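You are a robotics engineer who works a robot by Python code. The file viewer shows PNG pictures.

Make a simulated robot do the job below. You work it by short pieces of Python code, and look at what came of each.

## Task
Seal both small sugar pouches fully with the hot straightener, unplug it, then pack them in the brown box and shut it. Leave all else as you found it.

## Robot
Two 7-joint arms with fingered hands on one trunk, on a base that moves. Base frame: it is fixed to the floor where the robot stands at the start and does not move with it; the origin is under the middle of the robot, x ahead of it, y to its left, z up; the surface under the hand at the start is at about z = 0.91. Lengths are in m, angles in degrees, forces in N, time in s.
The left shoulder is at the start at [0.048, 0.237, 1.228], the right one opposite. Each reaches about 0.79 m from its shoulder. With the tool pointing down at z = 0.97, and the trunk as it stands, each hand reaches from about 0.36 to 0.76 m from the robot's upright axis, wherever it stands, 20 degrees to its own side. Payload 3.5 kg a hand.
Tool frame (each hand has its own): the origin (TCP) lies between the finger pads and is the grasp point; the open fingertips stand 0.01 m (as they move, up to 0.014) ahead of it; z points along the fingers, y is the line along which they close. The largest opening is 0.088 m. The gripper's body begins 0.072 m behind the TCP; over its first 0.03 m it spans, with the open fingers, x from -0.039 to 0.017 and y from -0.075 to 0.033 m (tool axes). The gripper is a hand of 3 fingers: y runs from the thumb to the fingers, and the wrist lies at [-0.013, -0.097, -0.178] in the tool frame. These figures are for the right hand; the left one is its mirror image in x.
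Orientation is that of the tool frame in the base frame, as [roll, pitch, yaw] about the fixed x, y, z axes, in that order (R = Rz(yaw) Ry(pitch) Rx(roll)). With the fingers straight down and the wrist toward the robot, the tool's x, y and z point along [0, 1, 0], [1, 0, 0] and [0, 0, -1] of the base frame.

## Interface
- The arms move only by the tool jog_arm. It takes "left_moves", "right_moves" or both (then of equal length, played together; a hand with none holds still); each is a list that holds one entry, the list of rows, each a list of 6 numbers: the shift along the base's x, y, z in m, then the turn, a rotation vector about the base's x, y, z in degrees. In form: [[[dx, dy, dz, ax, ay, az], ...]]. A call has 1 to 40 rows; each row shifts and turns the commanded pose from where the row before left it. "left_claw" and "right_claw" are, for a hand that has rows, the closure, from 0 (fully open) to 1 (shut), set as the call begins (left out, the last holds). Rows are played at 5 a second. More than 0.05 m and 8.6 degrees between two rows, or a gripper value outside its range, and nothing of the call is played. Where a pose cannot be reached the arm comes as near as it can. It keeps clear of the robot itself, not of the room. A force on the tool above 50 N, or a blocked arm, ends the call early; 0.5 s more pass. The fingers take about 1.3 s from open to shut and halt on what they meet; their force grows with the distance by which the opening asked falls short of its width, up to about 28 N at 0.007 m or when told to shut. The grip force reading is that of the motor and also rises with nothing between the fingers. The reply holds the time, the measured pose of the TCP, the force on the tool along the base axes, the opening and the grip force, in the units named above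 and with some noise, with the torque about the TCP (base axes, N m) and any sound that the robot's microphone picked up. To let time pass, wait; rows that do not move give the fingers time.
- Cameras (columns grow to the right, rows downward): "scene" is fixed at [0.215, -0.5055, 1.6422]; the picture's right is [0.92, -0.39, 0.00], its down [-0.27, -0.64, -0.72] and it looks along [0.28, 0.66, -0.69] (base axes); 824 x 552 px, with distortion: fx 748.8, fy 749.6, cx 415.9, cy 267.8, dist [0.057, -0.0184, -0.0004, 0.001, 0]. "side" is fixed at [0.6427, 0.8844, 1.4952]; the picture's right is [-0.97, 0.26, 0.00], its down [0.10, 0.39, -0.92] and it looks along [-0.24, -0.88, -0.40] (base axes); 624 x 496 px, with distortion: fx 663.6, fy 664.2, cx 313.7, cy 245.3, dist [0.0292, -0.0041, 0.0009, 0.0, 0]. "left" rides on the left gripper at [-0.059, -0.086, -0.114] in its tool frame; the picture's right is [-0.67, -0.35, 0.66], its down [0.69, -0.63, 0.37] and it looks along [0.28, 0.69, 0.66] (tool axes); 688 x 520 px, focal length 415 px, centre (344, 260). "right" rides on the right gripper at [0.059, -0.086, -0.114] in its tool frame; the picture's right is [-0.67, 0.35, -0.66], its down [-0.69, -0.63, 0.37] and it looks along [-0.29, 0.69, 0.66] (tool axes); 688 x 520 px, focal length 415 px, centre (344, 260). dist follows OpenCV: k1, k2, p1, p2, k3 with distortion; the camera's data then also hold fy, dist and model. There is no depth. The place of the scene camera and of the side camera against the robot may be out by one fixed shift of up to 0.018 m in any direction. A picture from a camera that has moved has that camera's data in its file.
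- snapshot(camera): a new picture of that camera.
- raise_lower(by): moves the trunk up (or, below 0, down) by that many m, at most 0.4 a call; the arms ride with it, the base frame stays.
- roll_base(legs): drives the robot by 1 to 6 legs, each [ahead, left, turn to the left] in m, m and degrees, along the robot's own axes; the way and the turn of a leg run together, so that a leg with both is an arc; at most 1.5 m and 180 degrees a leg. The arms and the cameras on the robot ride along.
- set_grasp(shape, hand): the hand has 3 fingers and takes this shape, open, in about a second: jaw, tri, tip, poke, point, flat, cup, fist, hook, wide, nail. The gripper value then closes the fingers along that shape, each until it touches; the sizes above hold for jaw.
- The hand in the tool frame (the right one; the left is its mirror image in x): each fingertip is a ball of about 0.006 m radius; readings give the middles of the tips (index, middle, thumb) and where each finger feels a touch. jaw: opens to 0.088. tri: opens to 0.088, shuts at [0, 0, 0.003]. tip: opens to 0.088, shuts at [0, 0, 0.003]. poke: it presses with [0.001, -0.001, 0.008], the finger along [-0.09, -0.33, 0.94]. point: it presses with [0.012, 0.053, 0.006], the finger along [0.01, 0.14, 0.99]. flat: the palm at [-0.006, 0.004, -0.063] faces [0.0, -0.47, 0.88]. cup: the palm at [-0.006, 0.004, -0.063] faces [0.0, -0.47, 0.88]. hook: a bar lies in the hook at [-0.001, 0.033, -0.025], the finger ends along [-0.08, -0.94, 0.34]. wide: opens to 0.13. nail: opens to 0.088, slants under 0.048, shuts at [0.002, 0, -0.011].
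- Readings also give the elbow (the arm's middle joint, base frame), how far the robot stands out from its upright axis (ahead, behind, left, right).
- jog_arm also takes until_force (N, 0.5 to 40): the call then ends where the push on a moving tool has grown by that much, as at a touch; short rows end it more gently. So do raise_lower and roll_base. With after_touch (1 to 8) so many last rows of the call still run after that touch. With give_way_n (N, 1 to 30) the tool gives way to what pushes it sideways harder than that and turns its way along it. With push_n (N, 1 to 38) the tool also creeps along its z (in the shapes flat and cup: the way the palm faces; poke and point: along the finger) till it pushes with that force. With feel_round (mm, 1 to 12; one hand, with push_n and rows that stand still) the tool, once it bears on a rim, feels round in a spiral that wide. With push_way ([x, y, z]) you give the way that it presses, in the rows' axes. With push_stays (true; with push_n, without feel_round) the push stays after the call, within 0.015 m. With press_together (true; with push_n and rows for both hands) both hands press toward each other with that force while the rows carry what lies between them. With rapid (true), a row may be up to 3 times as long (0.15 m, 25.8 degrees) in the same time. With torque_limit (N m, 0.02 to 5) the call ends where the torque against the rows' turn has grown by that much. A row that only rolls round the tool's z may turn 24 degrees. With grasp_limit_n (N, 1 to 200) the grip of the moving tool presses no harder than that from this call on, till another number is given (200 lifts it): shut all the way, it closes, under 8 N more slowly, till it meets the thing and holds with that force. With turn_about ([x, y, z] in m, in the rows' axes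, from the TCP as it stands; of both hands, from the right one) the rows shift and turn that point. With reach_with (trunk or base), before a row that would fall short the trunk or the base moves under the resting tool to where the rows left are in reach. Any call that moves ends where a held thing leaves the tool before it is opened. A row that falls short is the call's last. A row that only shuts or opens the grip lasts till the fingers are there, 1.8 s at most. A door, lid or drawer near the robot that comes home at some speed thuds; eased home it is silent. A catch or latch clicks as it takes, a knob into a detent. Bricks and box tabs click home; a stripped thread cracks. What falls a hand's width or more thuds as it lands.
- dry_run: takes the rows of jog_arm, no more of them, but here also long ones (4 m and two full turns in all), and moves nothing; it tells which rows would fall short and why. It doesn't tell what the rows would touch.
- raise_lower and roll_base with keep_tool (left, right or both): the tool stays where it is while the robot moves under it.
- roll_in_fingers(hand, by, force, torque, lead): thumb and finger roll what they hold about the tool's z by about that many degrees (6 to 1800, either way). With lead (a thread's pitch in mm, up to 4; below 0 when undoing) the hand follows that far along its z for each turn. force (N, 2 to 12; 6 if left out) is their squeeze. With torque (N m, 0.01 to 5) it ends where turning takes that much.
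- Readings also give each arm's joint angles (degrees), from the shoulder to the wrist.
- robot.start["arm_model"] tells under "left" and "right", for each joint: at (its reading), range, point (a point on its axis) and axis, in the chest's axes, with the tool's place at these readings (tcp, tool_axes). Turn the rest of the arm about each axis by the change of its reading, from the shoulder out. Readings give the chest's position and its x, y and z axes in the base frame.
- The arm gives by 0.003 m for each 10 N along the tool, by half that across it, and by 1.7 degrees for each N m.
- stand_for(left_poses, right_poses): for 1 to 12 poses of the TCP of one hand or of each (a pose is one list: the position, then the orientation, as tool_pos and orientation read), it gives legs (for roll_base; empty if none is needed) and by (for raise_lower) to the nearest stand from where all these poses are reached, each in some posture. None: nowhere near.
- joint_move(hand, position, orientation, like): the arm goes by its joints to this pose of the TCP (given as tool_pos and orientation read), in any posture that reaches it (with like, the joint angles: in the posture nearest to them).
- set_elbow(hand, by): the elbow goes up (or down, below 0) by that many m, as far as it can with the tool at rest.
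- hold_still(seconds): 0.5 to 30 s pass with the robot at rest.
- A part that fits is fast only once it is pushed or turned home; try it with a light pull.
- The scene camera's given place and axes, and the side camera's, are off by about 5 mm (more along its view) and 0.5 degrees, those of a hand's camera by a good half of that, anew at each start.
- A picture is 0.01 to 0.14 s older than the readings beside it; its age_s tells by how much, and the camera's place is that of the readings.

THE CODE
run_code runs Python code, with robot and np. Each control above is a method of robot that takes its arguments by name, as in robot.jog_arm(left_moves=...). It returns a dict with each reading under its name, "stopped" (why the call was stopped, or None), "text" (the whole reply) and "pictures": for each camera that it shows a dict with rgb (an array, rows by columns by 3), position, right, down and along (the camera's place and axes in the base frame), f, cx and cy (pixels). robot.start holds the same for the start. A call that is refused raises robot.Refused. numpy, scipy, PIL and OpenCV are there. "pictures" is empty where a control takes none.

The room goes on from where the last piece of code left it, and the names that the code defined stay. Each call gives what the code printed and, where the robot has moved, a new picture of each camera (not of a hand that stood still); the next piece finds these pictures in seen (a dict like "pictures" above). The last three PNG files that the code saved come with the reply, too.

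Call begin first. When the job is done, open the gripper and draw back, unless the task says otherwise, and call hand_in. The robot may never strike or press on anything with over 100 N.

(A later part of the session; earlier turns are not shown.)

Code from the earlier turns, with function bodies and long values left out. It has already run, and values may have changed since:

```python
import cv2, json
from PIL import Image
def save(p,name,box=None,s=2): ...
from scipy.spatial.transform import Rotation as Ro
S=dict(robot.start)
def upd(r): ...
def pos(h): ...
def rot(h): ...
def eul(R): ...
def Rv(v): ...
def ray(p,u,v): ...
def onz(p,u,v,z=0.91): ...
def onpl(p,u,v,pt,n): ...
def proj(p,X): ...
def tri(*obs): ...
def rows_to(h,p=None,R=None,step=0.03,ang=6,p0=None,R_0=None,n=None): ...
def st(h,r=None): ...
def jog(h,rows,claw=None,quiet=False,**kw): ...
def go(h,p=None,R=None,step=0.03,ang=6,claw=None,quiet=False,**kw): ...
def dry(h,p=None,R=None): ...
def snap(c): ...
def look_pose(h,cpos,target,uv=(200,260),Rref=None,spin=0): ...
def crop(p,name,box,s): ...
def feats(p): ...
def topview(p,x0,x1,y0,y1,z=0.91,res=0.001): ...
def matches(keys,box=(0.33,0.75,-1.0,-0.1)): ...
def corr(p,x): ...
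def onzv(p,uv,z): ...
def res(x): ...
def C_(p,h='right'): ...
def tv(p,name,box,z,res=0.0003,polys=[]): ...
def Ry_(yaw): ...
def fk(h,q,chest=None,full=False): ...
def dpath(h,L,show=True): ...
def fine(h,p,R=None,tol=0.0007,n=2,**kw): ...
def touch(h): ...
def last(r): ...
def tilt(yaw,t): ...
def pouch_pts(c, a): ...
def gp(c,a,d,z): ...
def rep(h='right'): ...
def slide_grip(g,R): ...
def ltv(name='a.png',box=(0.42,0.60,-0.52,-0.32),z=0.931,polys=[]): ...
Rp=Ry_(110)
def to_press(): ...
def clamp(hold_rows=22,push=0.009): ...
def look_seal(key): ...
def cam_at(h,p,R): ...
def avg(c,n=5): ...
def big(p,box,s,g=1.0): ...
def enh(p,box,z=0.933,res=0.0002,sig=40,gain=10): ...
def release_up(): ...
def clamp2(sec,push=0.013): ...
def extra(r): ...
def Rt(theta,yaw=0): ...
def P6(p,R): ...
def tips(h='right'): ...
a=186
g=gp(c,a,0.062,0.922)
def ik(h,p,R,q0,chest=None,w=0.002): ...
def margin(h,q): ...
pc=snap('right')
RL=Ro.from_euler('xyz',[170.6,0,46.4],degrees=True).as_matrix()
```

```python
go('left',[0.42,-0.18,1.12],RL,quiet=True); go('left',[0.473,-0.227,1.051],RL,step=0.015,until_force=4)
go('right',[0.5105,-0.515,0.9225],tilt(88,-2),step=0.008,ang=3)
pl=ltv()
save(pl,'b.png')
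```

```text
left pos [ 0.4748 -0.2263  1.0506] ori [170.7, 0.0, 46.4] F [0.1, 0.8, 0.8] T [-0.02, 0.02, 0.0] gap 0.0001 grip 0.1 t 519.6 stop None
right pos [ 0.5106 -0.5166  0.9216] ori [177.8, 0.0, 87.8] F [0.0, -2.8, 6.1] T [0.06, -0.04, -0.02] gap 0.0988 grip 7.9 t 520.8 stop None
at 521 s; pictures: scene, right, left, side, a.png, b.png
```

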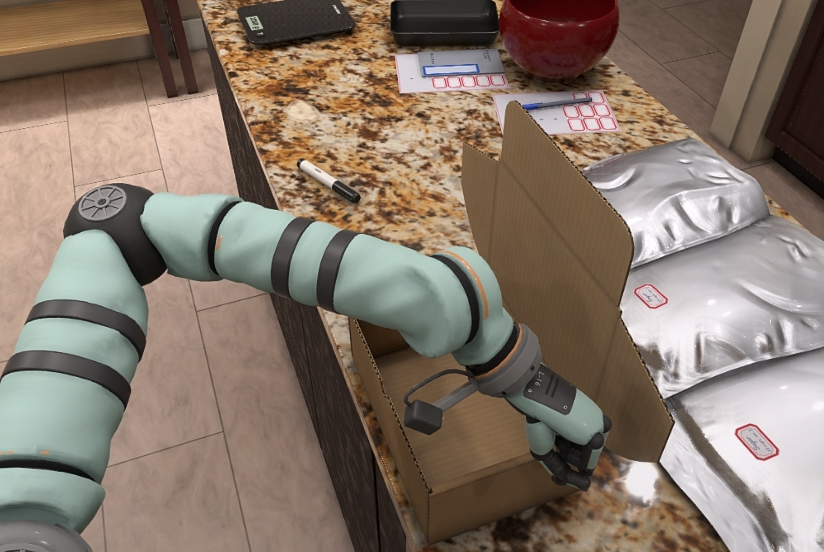

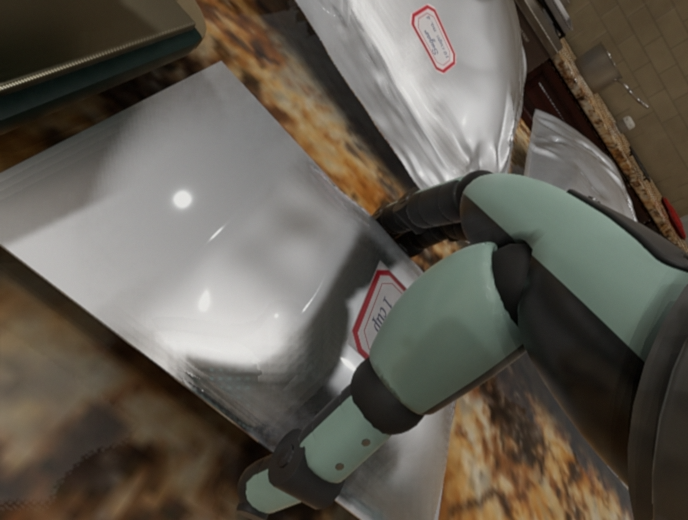

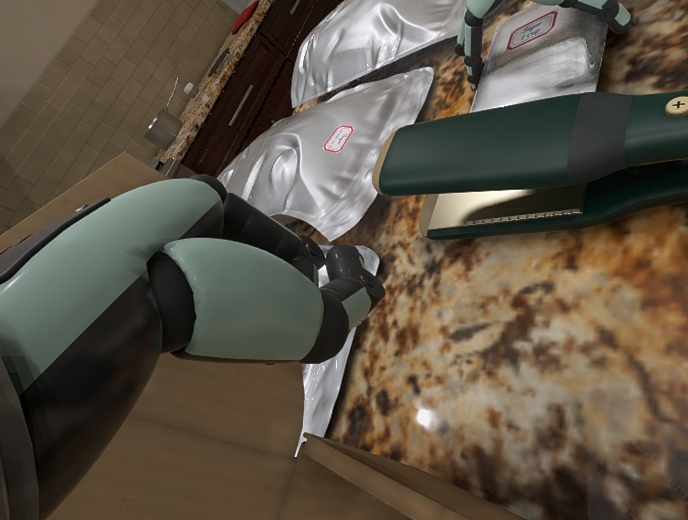

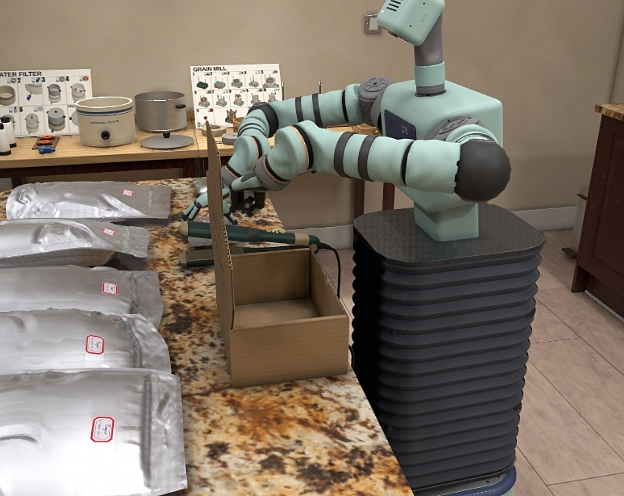

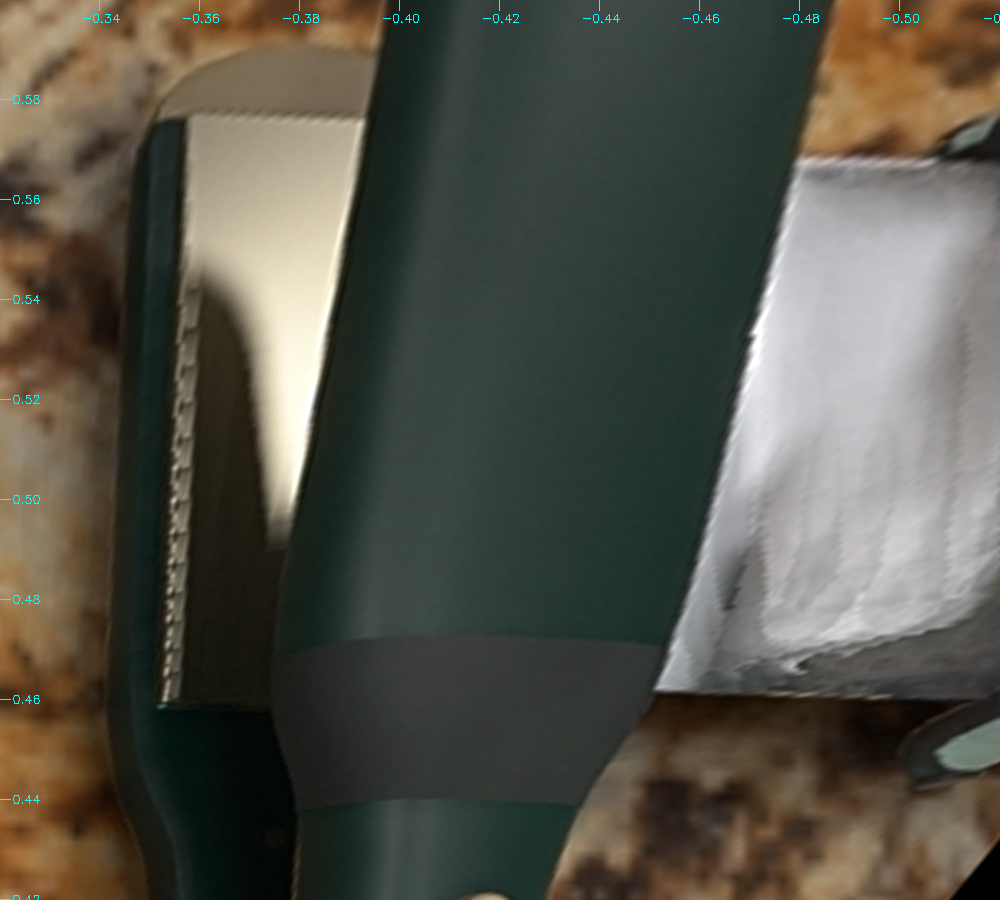

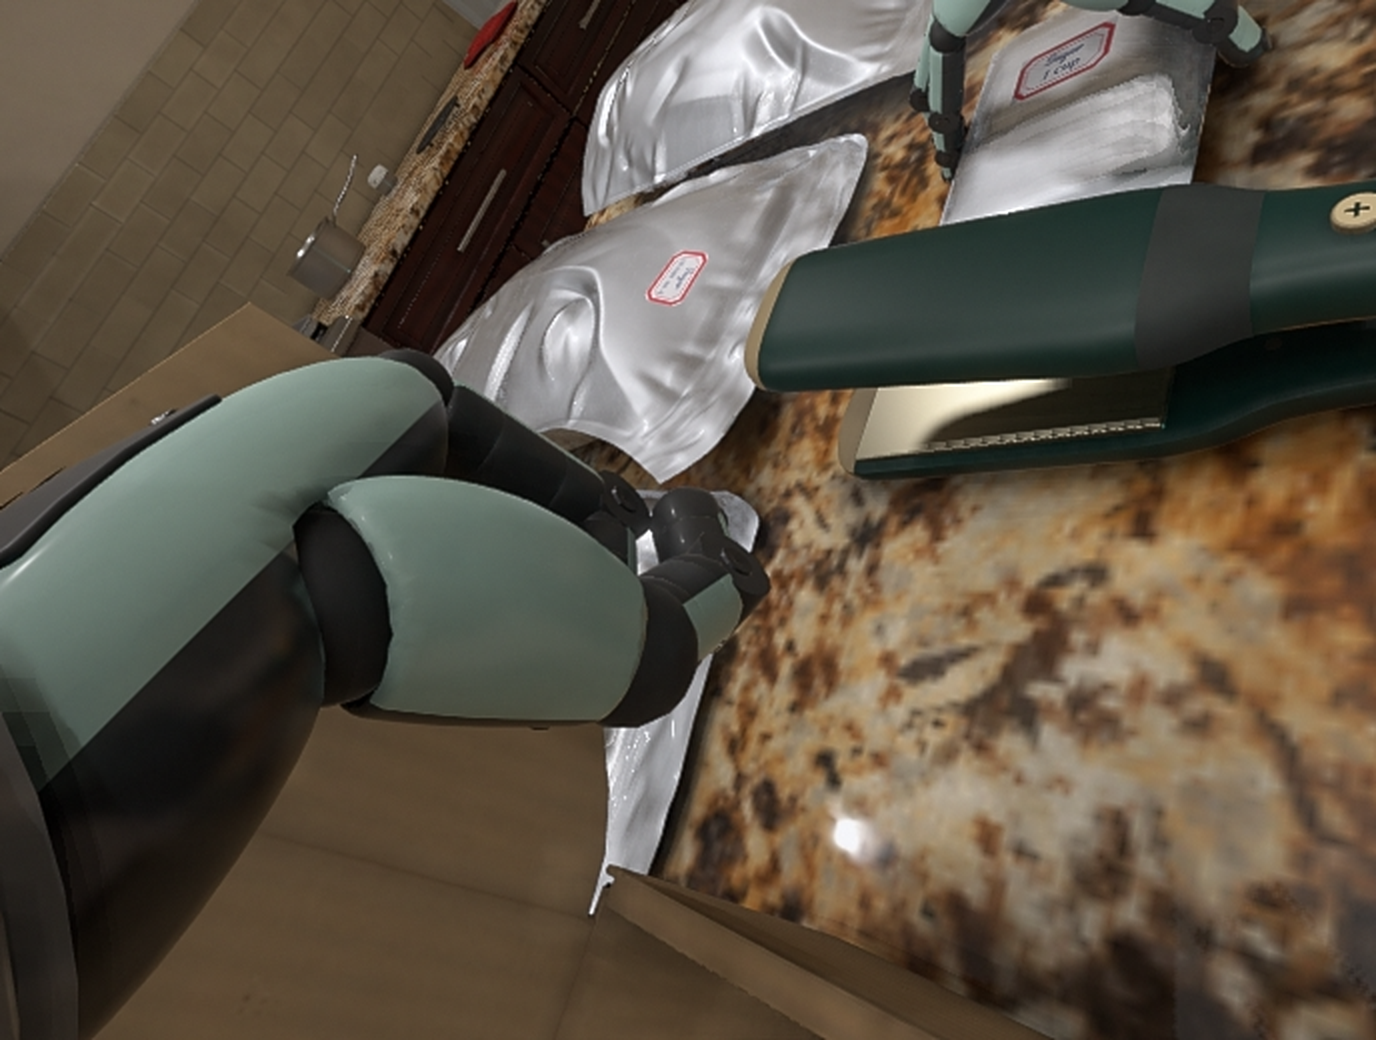

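```python
go('right',[0.5106,-0.514,0.9245],tilt(88,-2),step=0.008,ang=3)
r=go('right',[0.5112,-0.49,0.9245],tilt(88,-2),step=0.004,until_force=2.5)
save(snap('right'),'b.png')
if not r['stopped']:
    r=go('right',[0.5118,-0.465,0.9240],tilt(88,-2),step=0.004,until_force=2.5)
pl=ltv()
```

```text
right pos [ 0.5088 -0.5127  0.9239] ori [178.3, -0.1, 88.3] F [0.0, -1.4, 1.5] T [0.01, -0.09, -0.01] gap 0.0988 grip 7.5 t 521.4 stop None
right pos [ 0.5102 -0.4907  0.9245] ori [177.9, 0.1, 87.7] F [0.1, -0.9, 1.5] T [0.07, -0.02, -0.03] gap 0.0986 grip 8.0 t 523.0 stop None
right pos [ 0.5132 -0.4649  0.9242] ori [178.0, 0.1, 88.3] F [-0.8, -1.0, 1.7] T [0.04, 0.03, -0.02] gap 0.101 grip 7.5 t 524.9 stop None
at 525 s; pictures: scene, right, side, b.png, a.png
```

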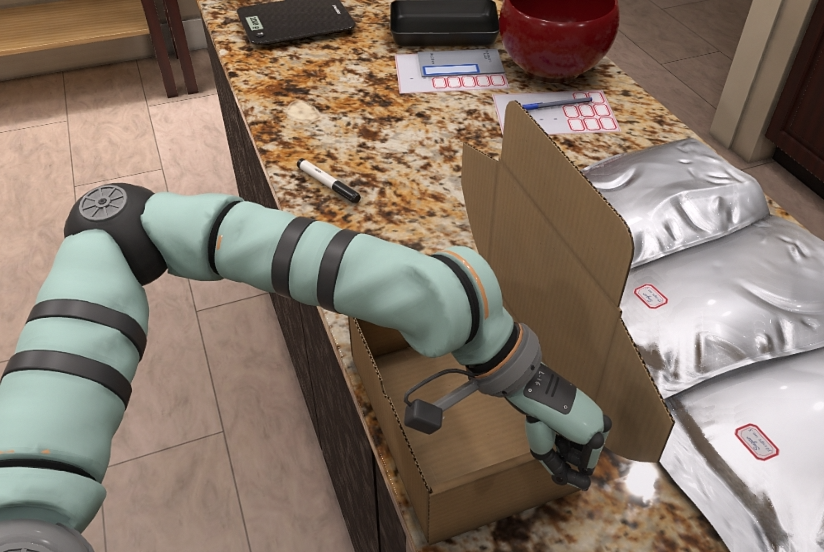

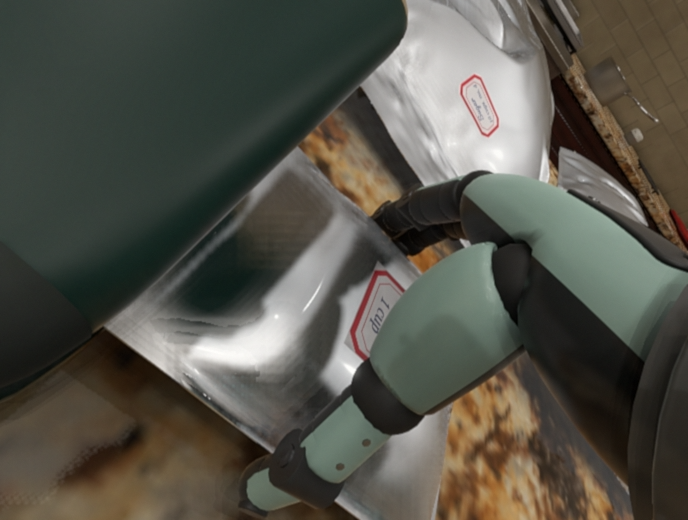

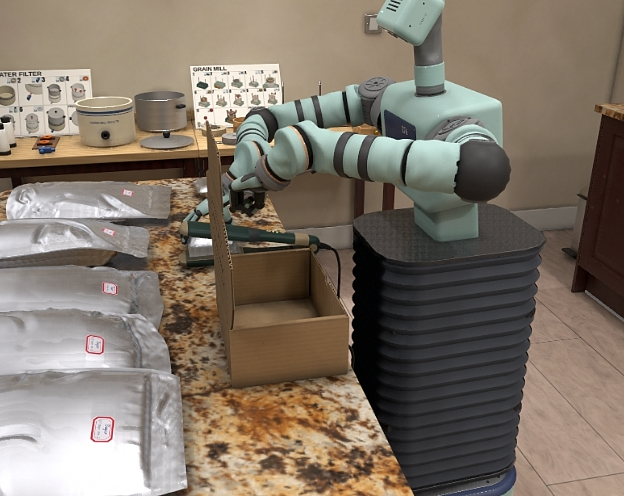

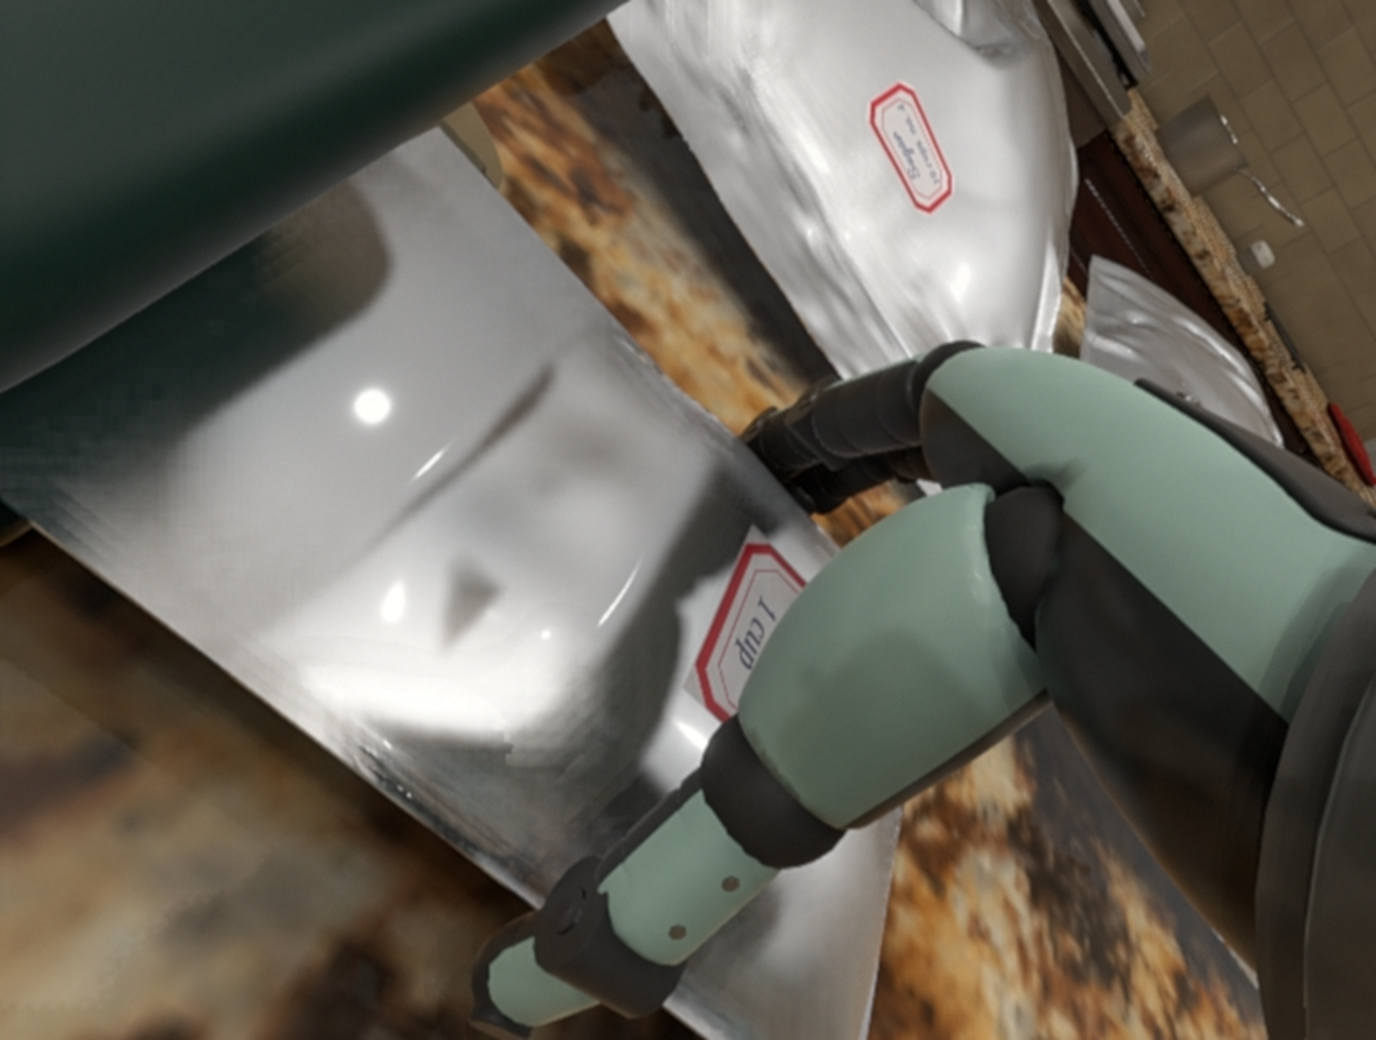

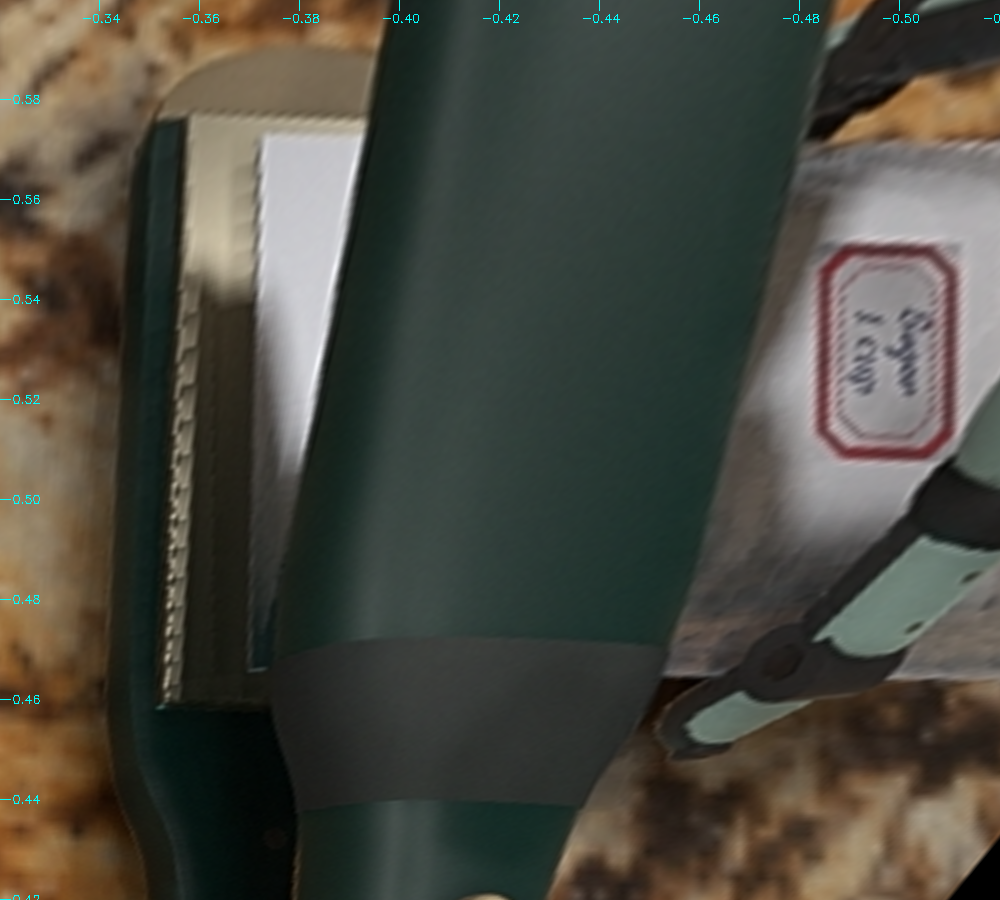

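```python
jog('right',[[-0.002,0.001,-0.001,0,0,0],[0]*6])
pl=ltv('b.png')
release_up()
pl=ltv()
```

```text
right pos [ 0.5116 -0.4634  0.9227] ori [178.0, 0.1, 88.3] F [1.4, -0.1, 3.1] T [0.04, 0.04, 0.01] gap 0.101 grip 7.8 t 525.5 stop None
right pos [ 0.5114 -0.4646  1.0366] ori [178.0, 0.1, 88.3] F [0.2, 0.7, -0.1] T [0.0, 0.04, -0.02] gap 0.1263 grip 0.1 t 530.0 stop None
at 535 s; pictures: scene, right, side, b.png, a.png
```

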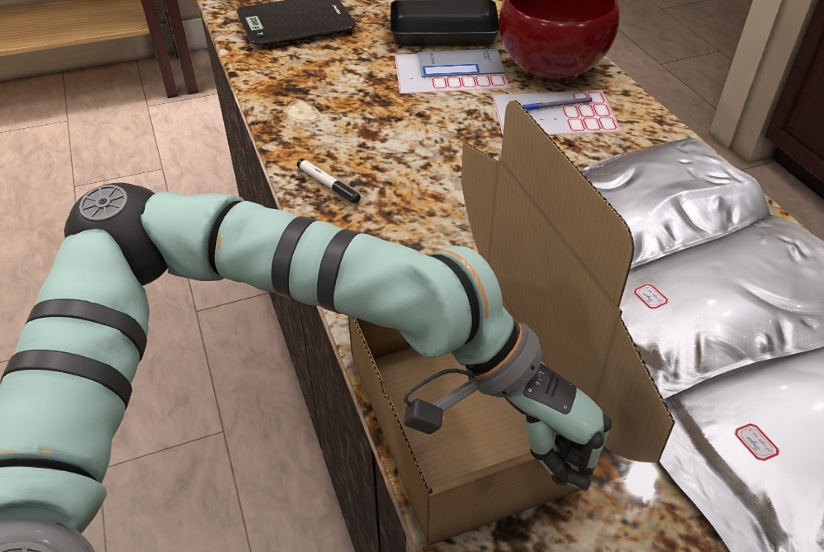

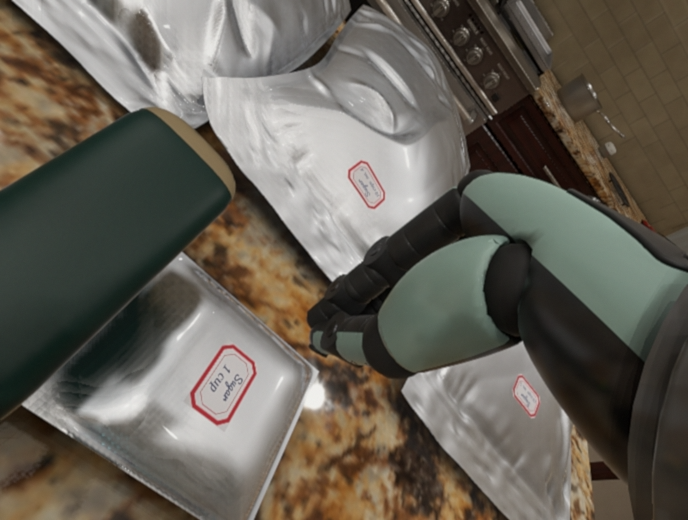

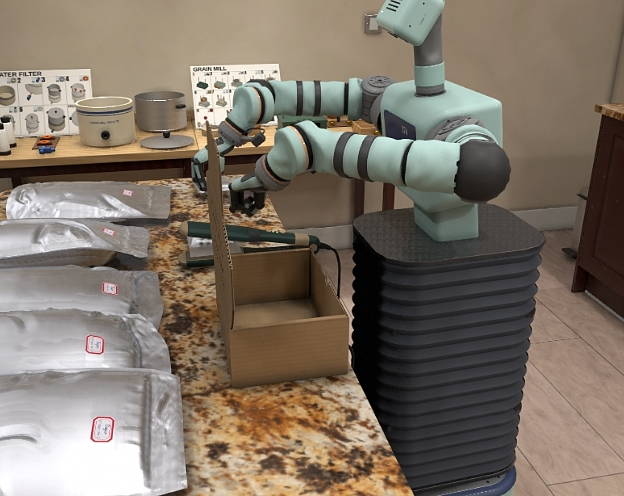

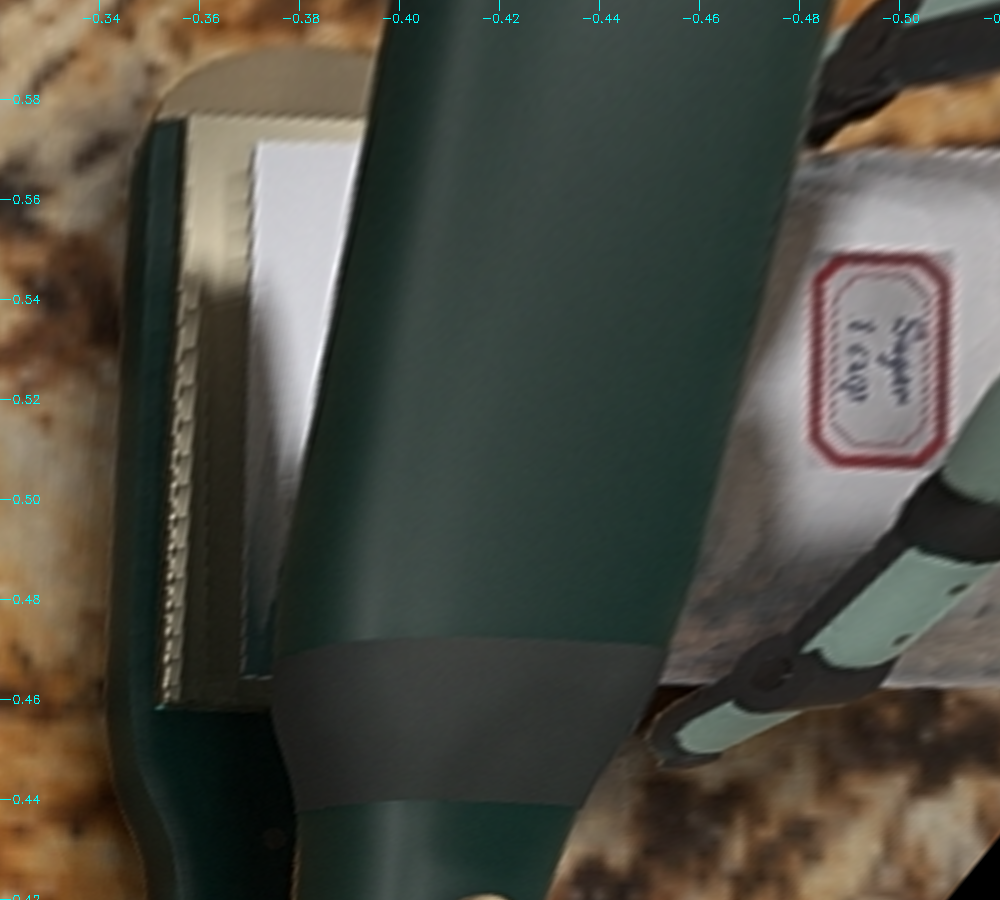

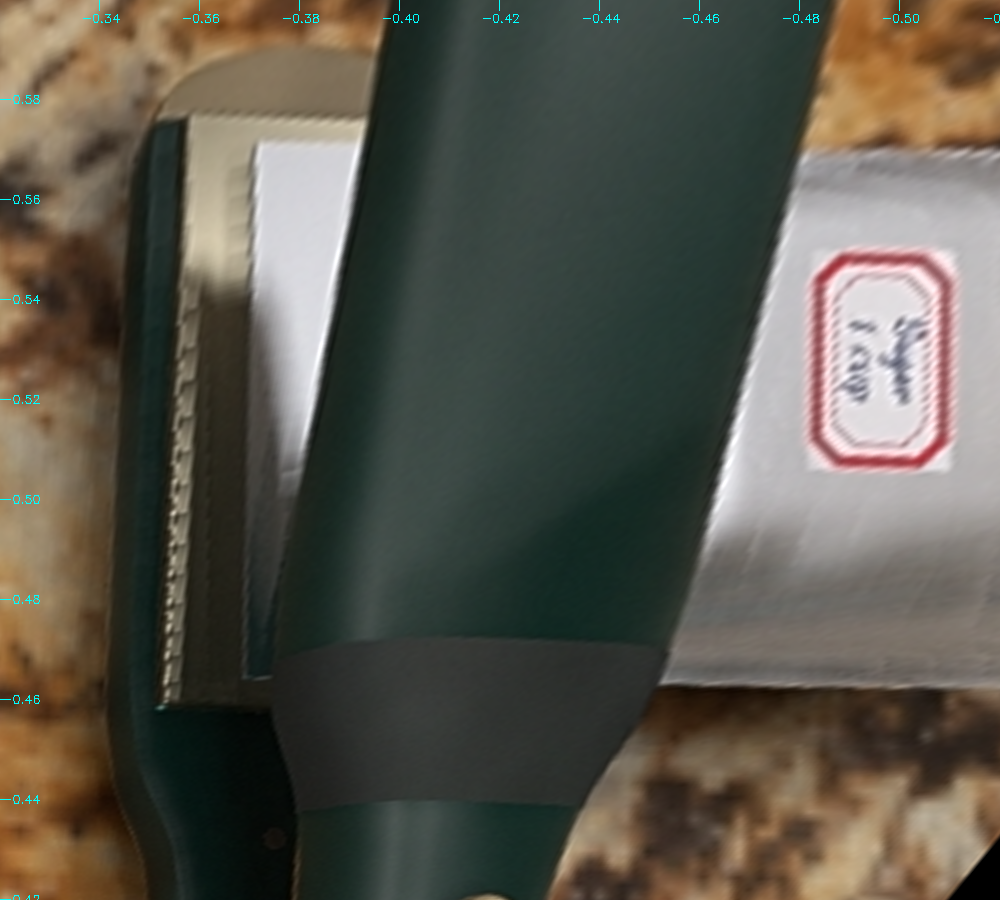

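```python
to_press()
b0=avg('left'); s0=avg('side')
pl=clamp2(4.0,0.013)
fine('right',[0.513,-0.377,1.012],Rp,n=1)
b1=avg('left'); s1=avg('side')
def rgb(p): return p['rgb'] if isinstance(p,dict) else p
def strip(ps,box,s,name):
    ims=[cv2.resize(np.clip(rgb(p)[box[1]:box[3],box[0]:box[2]],0,255).astype(np.uint8),None,fx=s,fy=s,interpolation=cv2.INTER_CUBIC) for p in ps]
    Image.fromarray(np.vstack(ims)).save(name)
strip([b0,pl,b1],(400,150,640,250),5,'a.png')
strip([s0,s1],(170,205,260,275),7,'b.png')
```

```text
right pos [ 0.5134 -0.3761  1.0126] ori [-179.9, 0.0, 109.9] F [0.1, 0.6, 0.1] T [0.01, 0.02, -0.01] gap 0.0002 grip 10.0 t 537.7 stop None
right pos [ 0.519  -0.3764  0.9612] ori [-179.9, 0.0, 109.9] F [0.0, -0.9, 4.5] T [-0.01, 0.08, -0.02] gap 0.0002 grip 10.3 t 540.7 stop stopped in row 6 (right hand): the force on the tool changed by as much as was asked; the commanded pose now lies on the row's line, as far along as the tool got
right pos [ 0.5173 -0.3771  0.9598] ori [179.6, -0.2, 110.0] F [-1.0, -1.3, 31.3] T [-0.03, 0.05, 0.01] gap 0.0002 grip 9.9 t 541.6 stop None
[-0.69, -1.22, 30.17] ['clock: 544.1']
right pos [ 0.5133 -0.376   1.0192] ori [-180.0, 0.1, 110.0] F [0.1, 1.2, -0.3] T [0.04, -0.07, -0.02] gap 0.0002 grip 10.1 t 545.8 stop None
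clamped about 3.899999999999909
right pos [ 0.5121 -0.3776  1.0123] ori [-180.0, 0.1, 110.0] F [-0.2, -0.6, 0.0] T [-0.02, 0.0, 0.05] gap 0.0002 grip 10.1 t 546.4 stop None
at 546 s; pictures: scene, right, side, a.png, b.png
```

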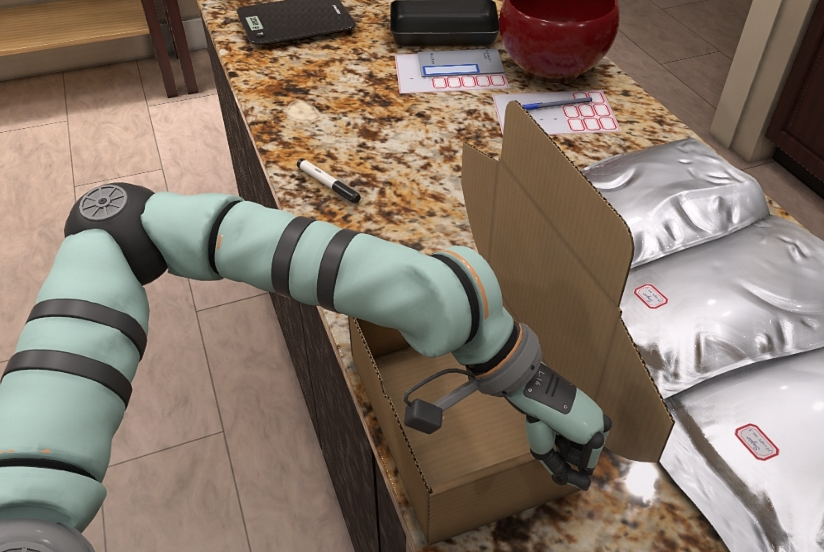

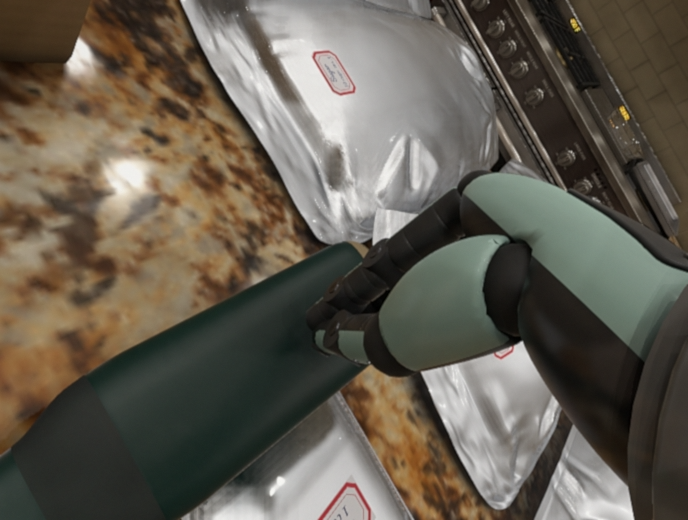

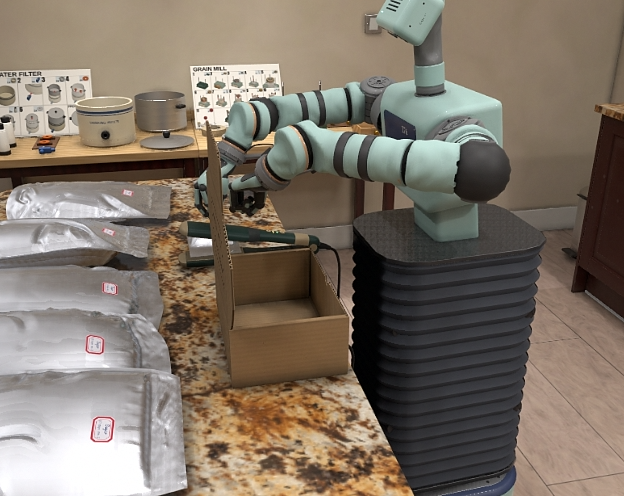

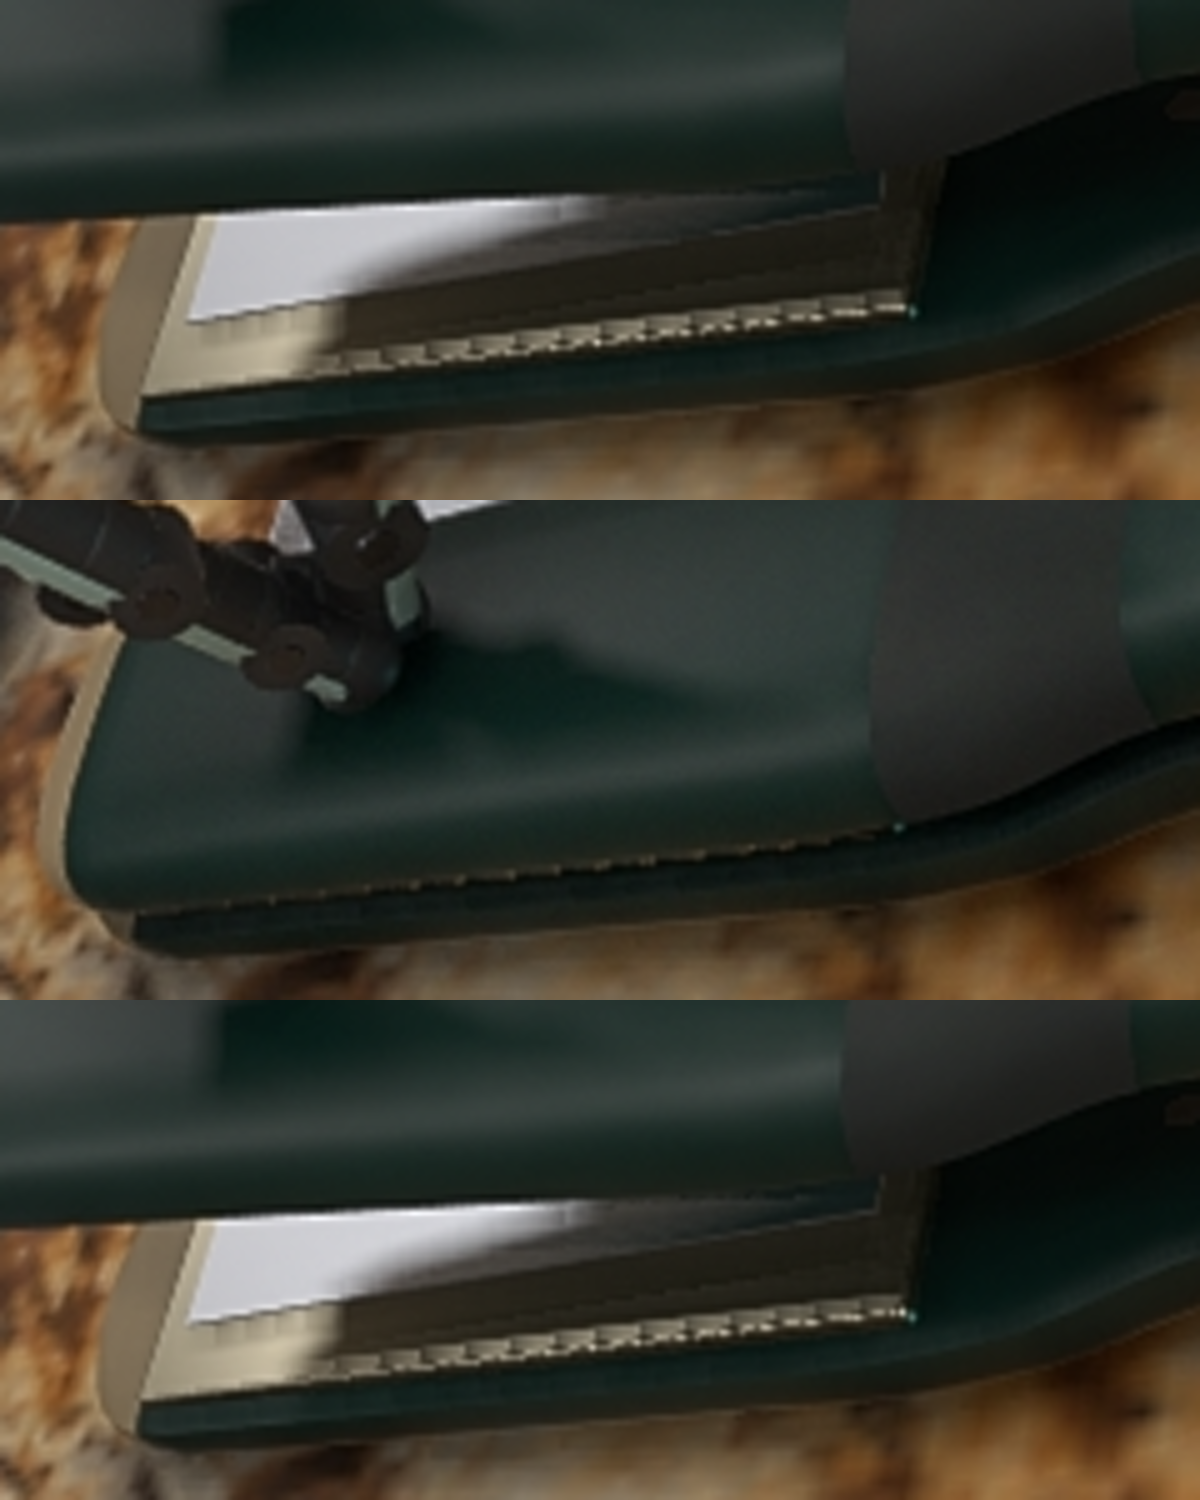

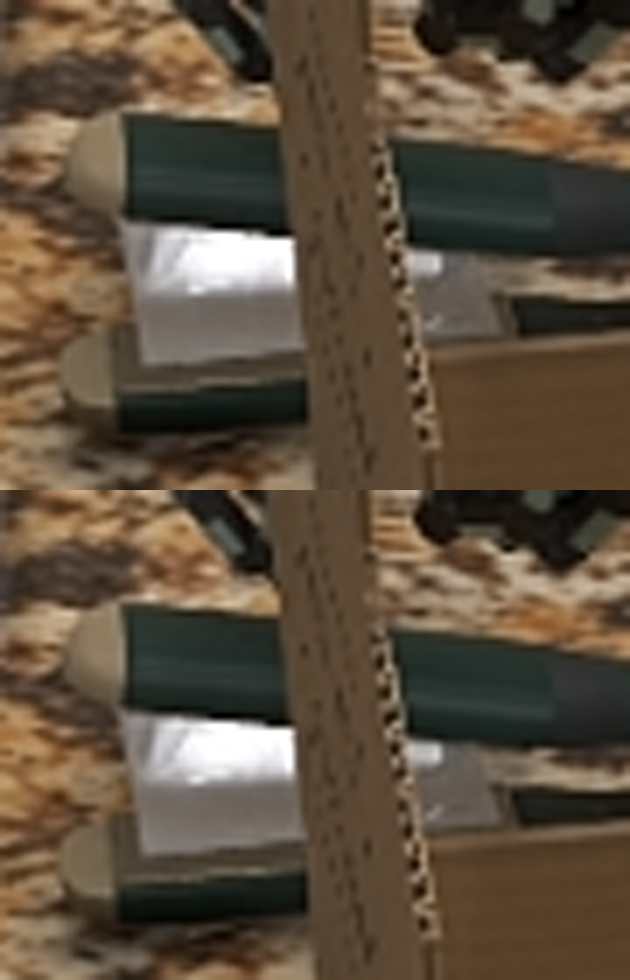

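```python
def oddlines(r): return [l for l in r['text'].split('\n') if not l.startswith(('left_','right_','chest','trunk','robot x','stands','clock','right joints','left joints'))]
def clamp3(sec,push,x=0.513):
    go('right',[x,-0.377,1.012],Rp,quiet=True)
    r=jog('right',[[0.001,0,-0.008,0,0,0]]*5,quiet=True); o=oddlines(r)
    r=jog('right',[[0.0004,0,-0.004,0,0,0]]*8,until_force=6,quiet=True); t0=S['clock']; o+=oddlines(r)[1:]
    if not r['stopped']: print('no contact'); return
    r=jog('right',[[0,0,-push/2,0,0,0]]*2+[[0]*6]*2); o+=oddlines(r)
    r=upd(robot.hold_still(seconds=max(0.5,sec-1.5))); o+=oddlines(r); print(S['right_wrist_force'])
    pl=snap('left')
    r=jog('right',[[-0.001,0,0.012,0,0,0]]*6,quiet=True); o+=oddlines(r); print('clamped about',round(S['clock']-t0-1.2,1),o)
    fine('right',[0.513,-0.377,1.012],Rp,n=1)
    return pl
pl=clamp3(6,0.018)
b2=avg('left'); s2=avg('side')
strip([b0,pl,b2],(400,150,640,250),5,'a.png')
```

```text
right pos [ 0.519  -0.376   0.9594] ori [179.3, -0.3, 110.0] F [1.5, -0.6, 39.8] T [0.06, -0.01, 0.0] gap 0.0002 grip 10.0 t 551.0 stop None
[2.4, -0.4, 38.2]
clamped about 6.1 ['heard: click']
right pos [ 0.5133 -0.376   1.0121] ori [-179.9, -0.1, 110.1] F [0.3, 0.4, -0.4] T [0.0, -0.01, 0.01] gap 0.0002 grip 10.0 t 558.1 stop None
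at 558 s; pictures: scene, side, a.png
```

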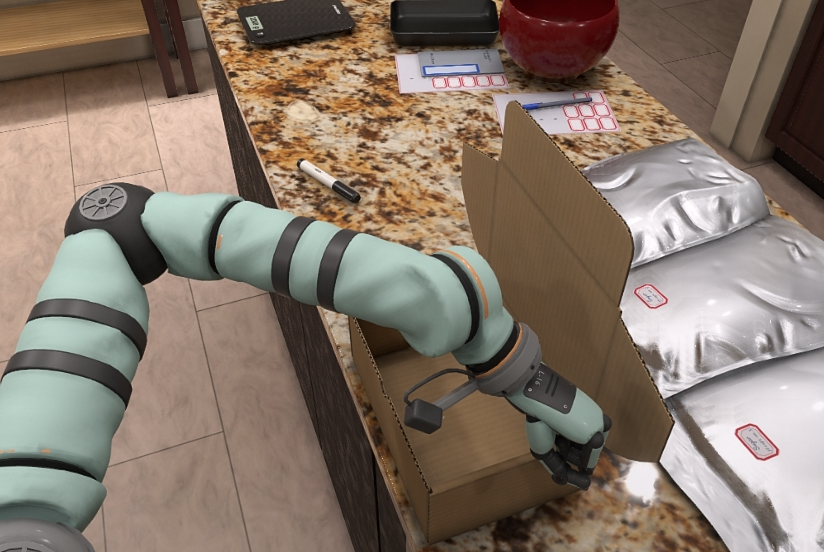

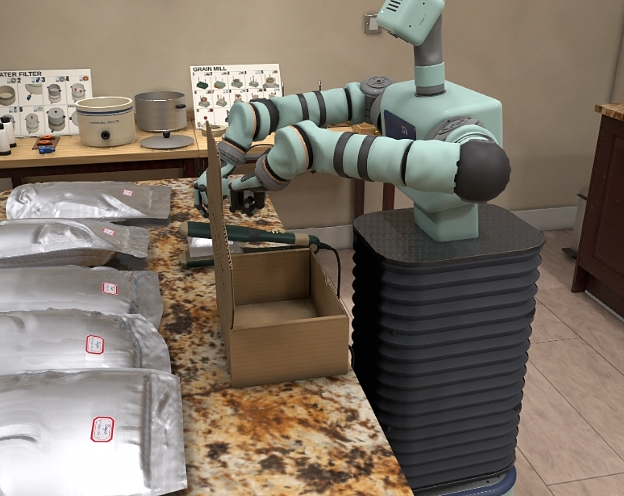

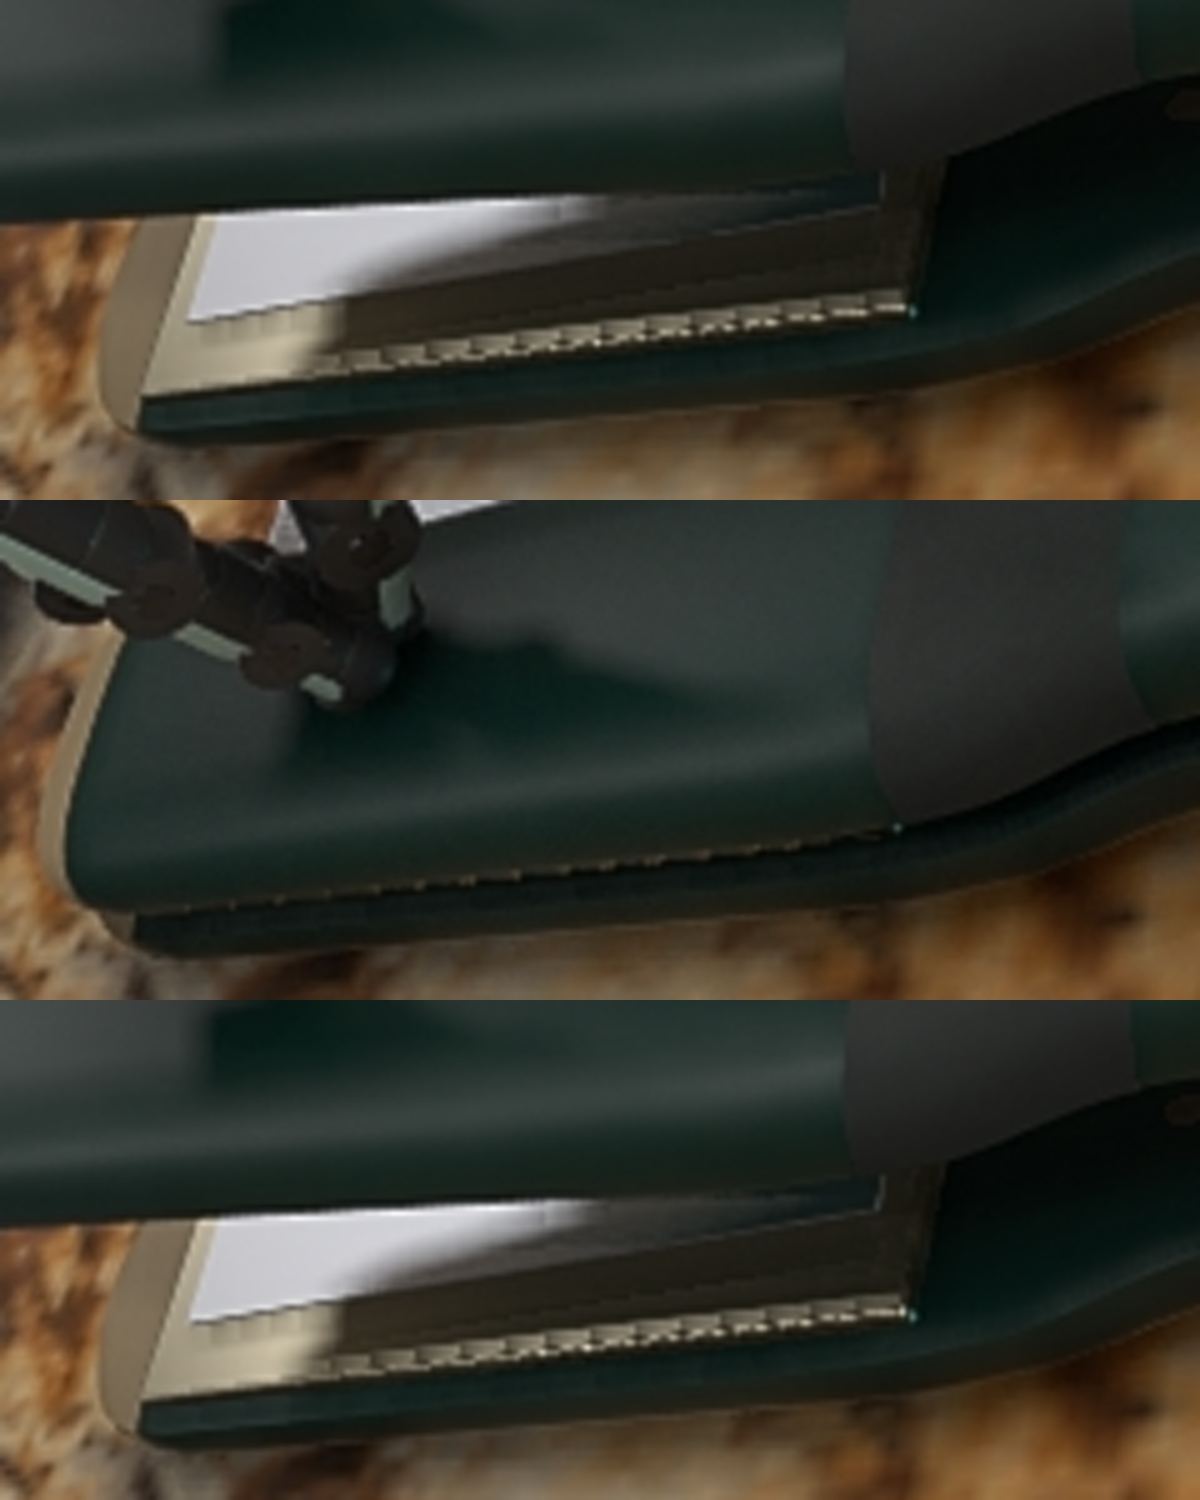

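```python
def lg(tag,r): print(tag,np.round(pos('right'),4),'Fz',S['right_wrist_force'][2],'t',S['clock'],[l for l in oddlines(r) if 'heard' in l])
r=jog('right',[[0.001,0,-0.008,0,0,0]]*5,quiet=True); lg('down',r)
for i in range(9):
    r=jog('right',[[0.0003,0,-0.003,0,0,0]],quiet=True); lg('step%d'%i,r)
    if S['right_wrist_force'][2]>27: break
for i in range(9):
    r=jog('right',[[-0.0003,0,0.003,0,0,0]],quiet=True); lg('up%d'%i,r)
r=go('right',[0.513,-0.377,1.012],Rp,quiet=True); lg('end',r)
```

```text
down [ 0.5184 -0.3765  0.9715] Fz 1.8 t 559.5 ['heard: click']
step0 [ 0.5198 -0.376   0.9685] Fz 1.9 t 560.0 []
step1 [ 0.5187 -0.3762  0.9662] Fz 2.0 t 560.7 []
step2 [ 0.5185 -0.3764  0.9632] Fz 1.8 t 561.1 []
step3 [ 0.5186 -0.376   0.9613] Fz 3.4 t 561.6 []
step4 [ 0.5185 -0.3757  0.9599] Fz 6.2 t 562.0 []
step5 [ 0.5185 -0.3755  0.9597] Fz 14.6 t 562.5 []
step6 [ 0.5185 -0.3755  0.9597] Fz 19.2 t 563.1 []
step7 [ 0.5185 -0.3755  0.9596] Fz 25.2 t 563.5 []
step8 [ 0.5185 -0.3754  0.9595] Fz 33.3 t 563.9 []
up0 [ 0.5186 -0.3754  0.9595] Fz 28.3 t 564.3 []
up1 [ 0.5187 -0.3754  0.9596] Fz 21.1 t 564.7 []
up2 [ 0.5188 -0.3753  0.9597] Fz 14.6 t 565.2 []
up3 [ 0.5188 -0.3754  0.9598] Fz 8.4 t 565.7 []
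up4 [ 0.5198 -0.3769  0.9605] Fz 3.3 t 566.1 []
up5 [ 0.5186 -0.3765  0.9628] Fz 1.9 t 566.7 []
up6 [ 0.519  -0.3774  0.9667] Fz 1.7 t 567.2 []
up7 [ 0.5187 -0.3765  0.9699] Fz 1.7 t 567.7 []
up8 [ 0.5182 -0.3759  0.9736] Fz 2.3 t 568.2 []
end [ 0.5151 -0.3788  1.0106] Fz -0.2 t 569.0 []
at 569 s; pictures: scene, side
```

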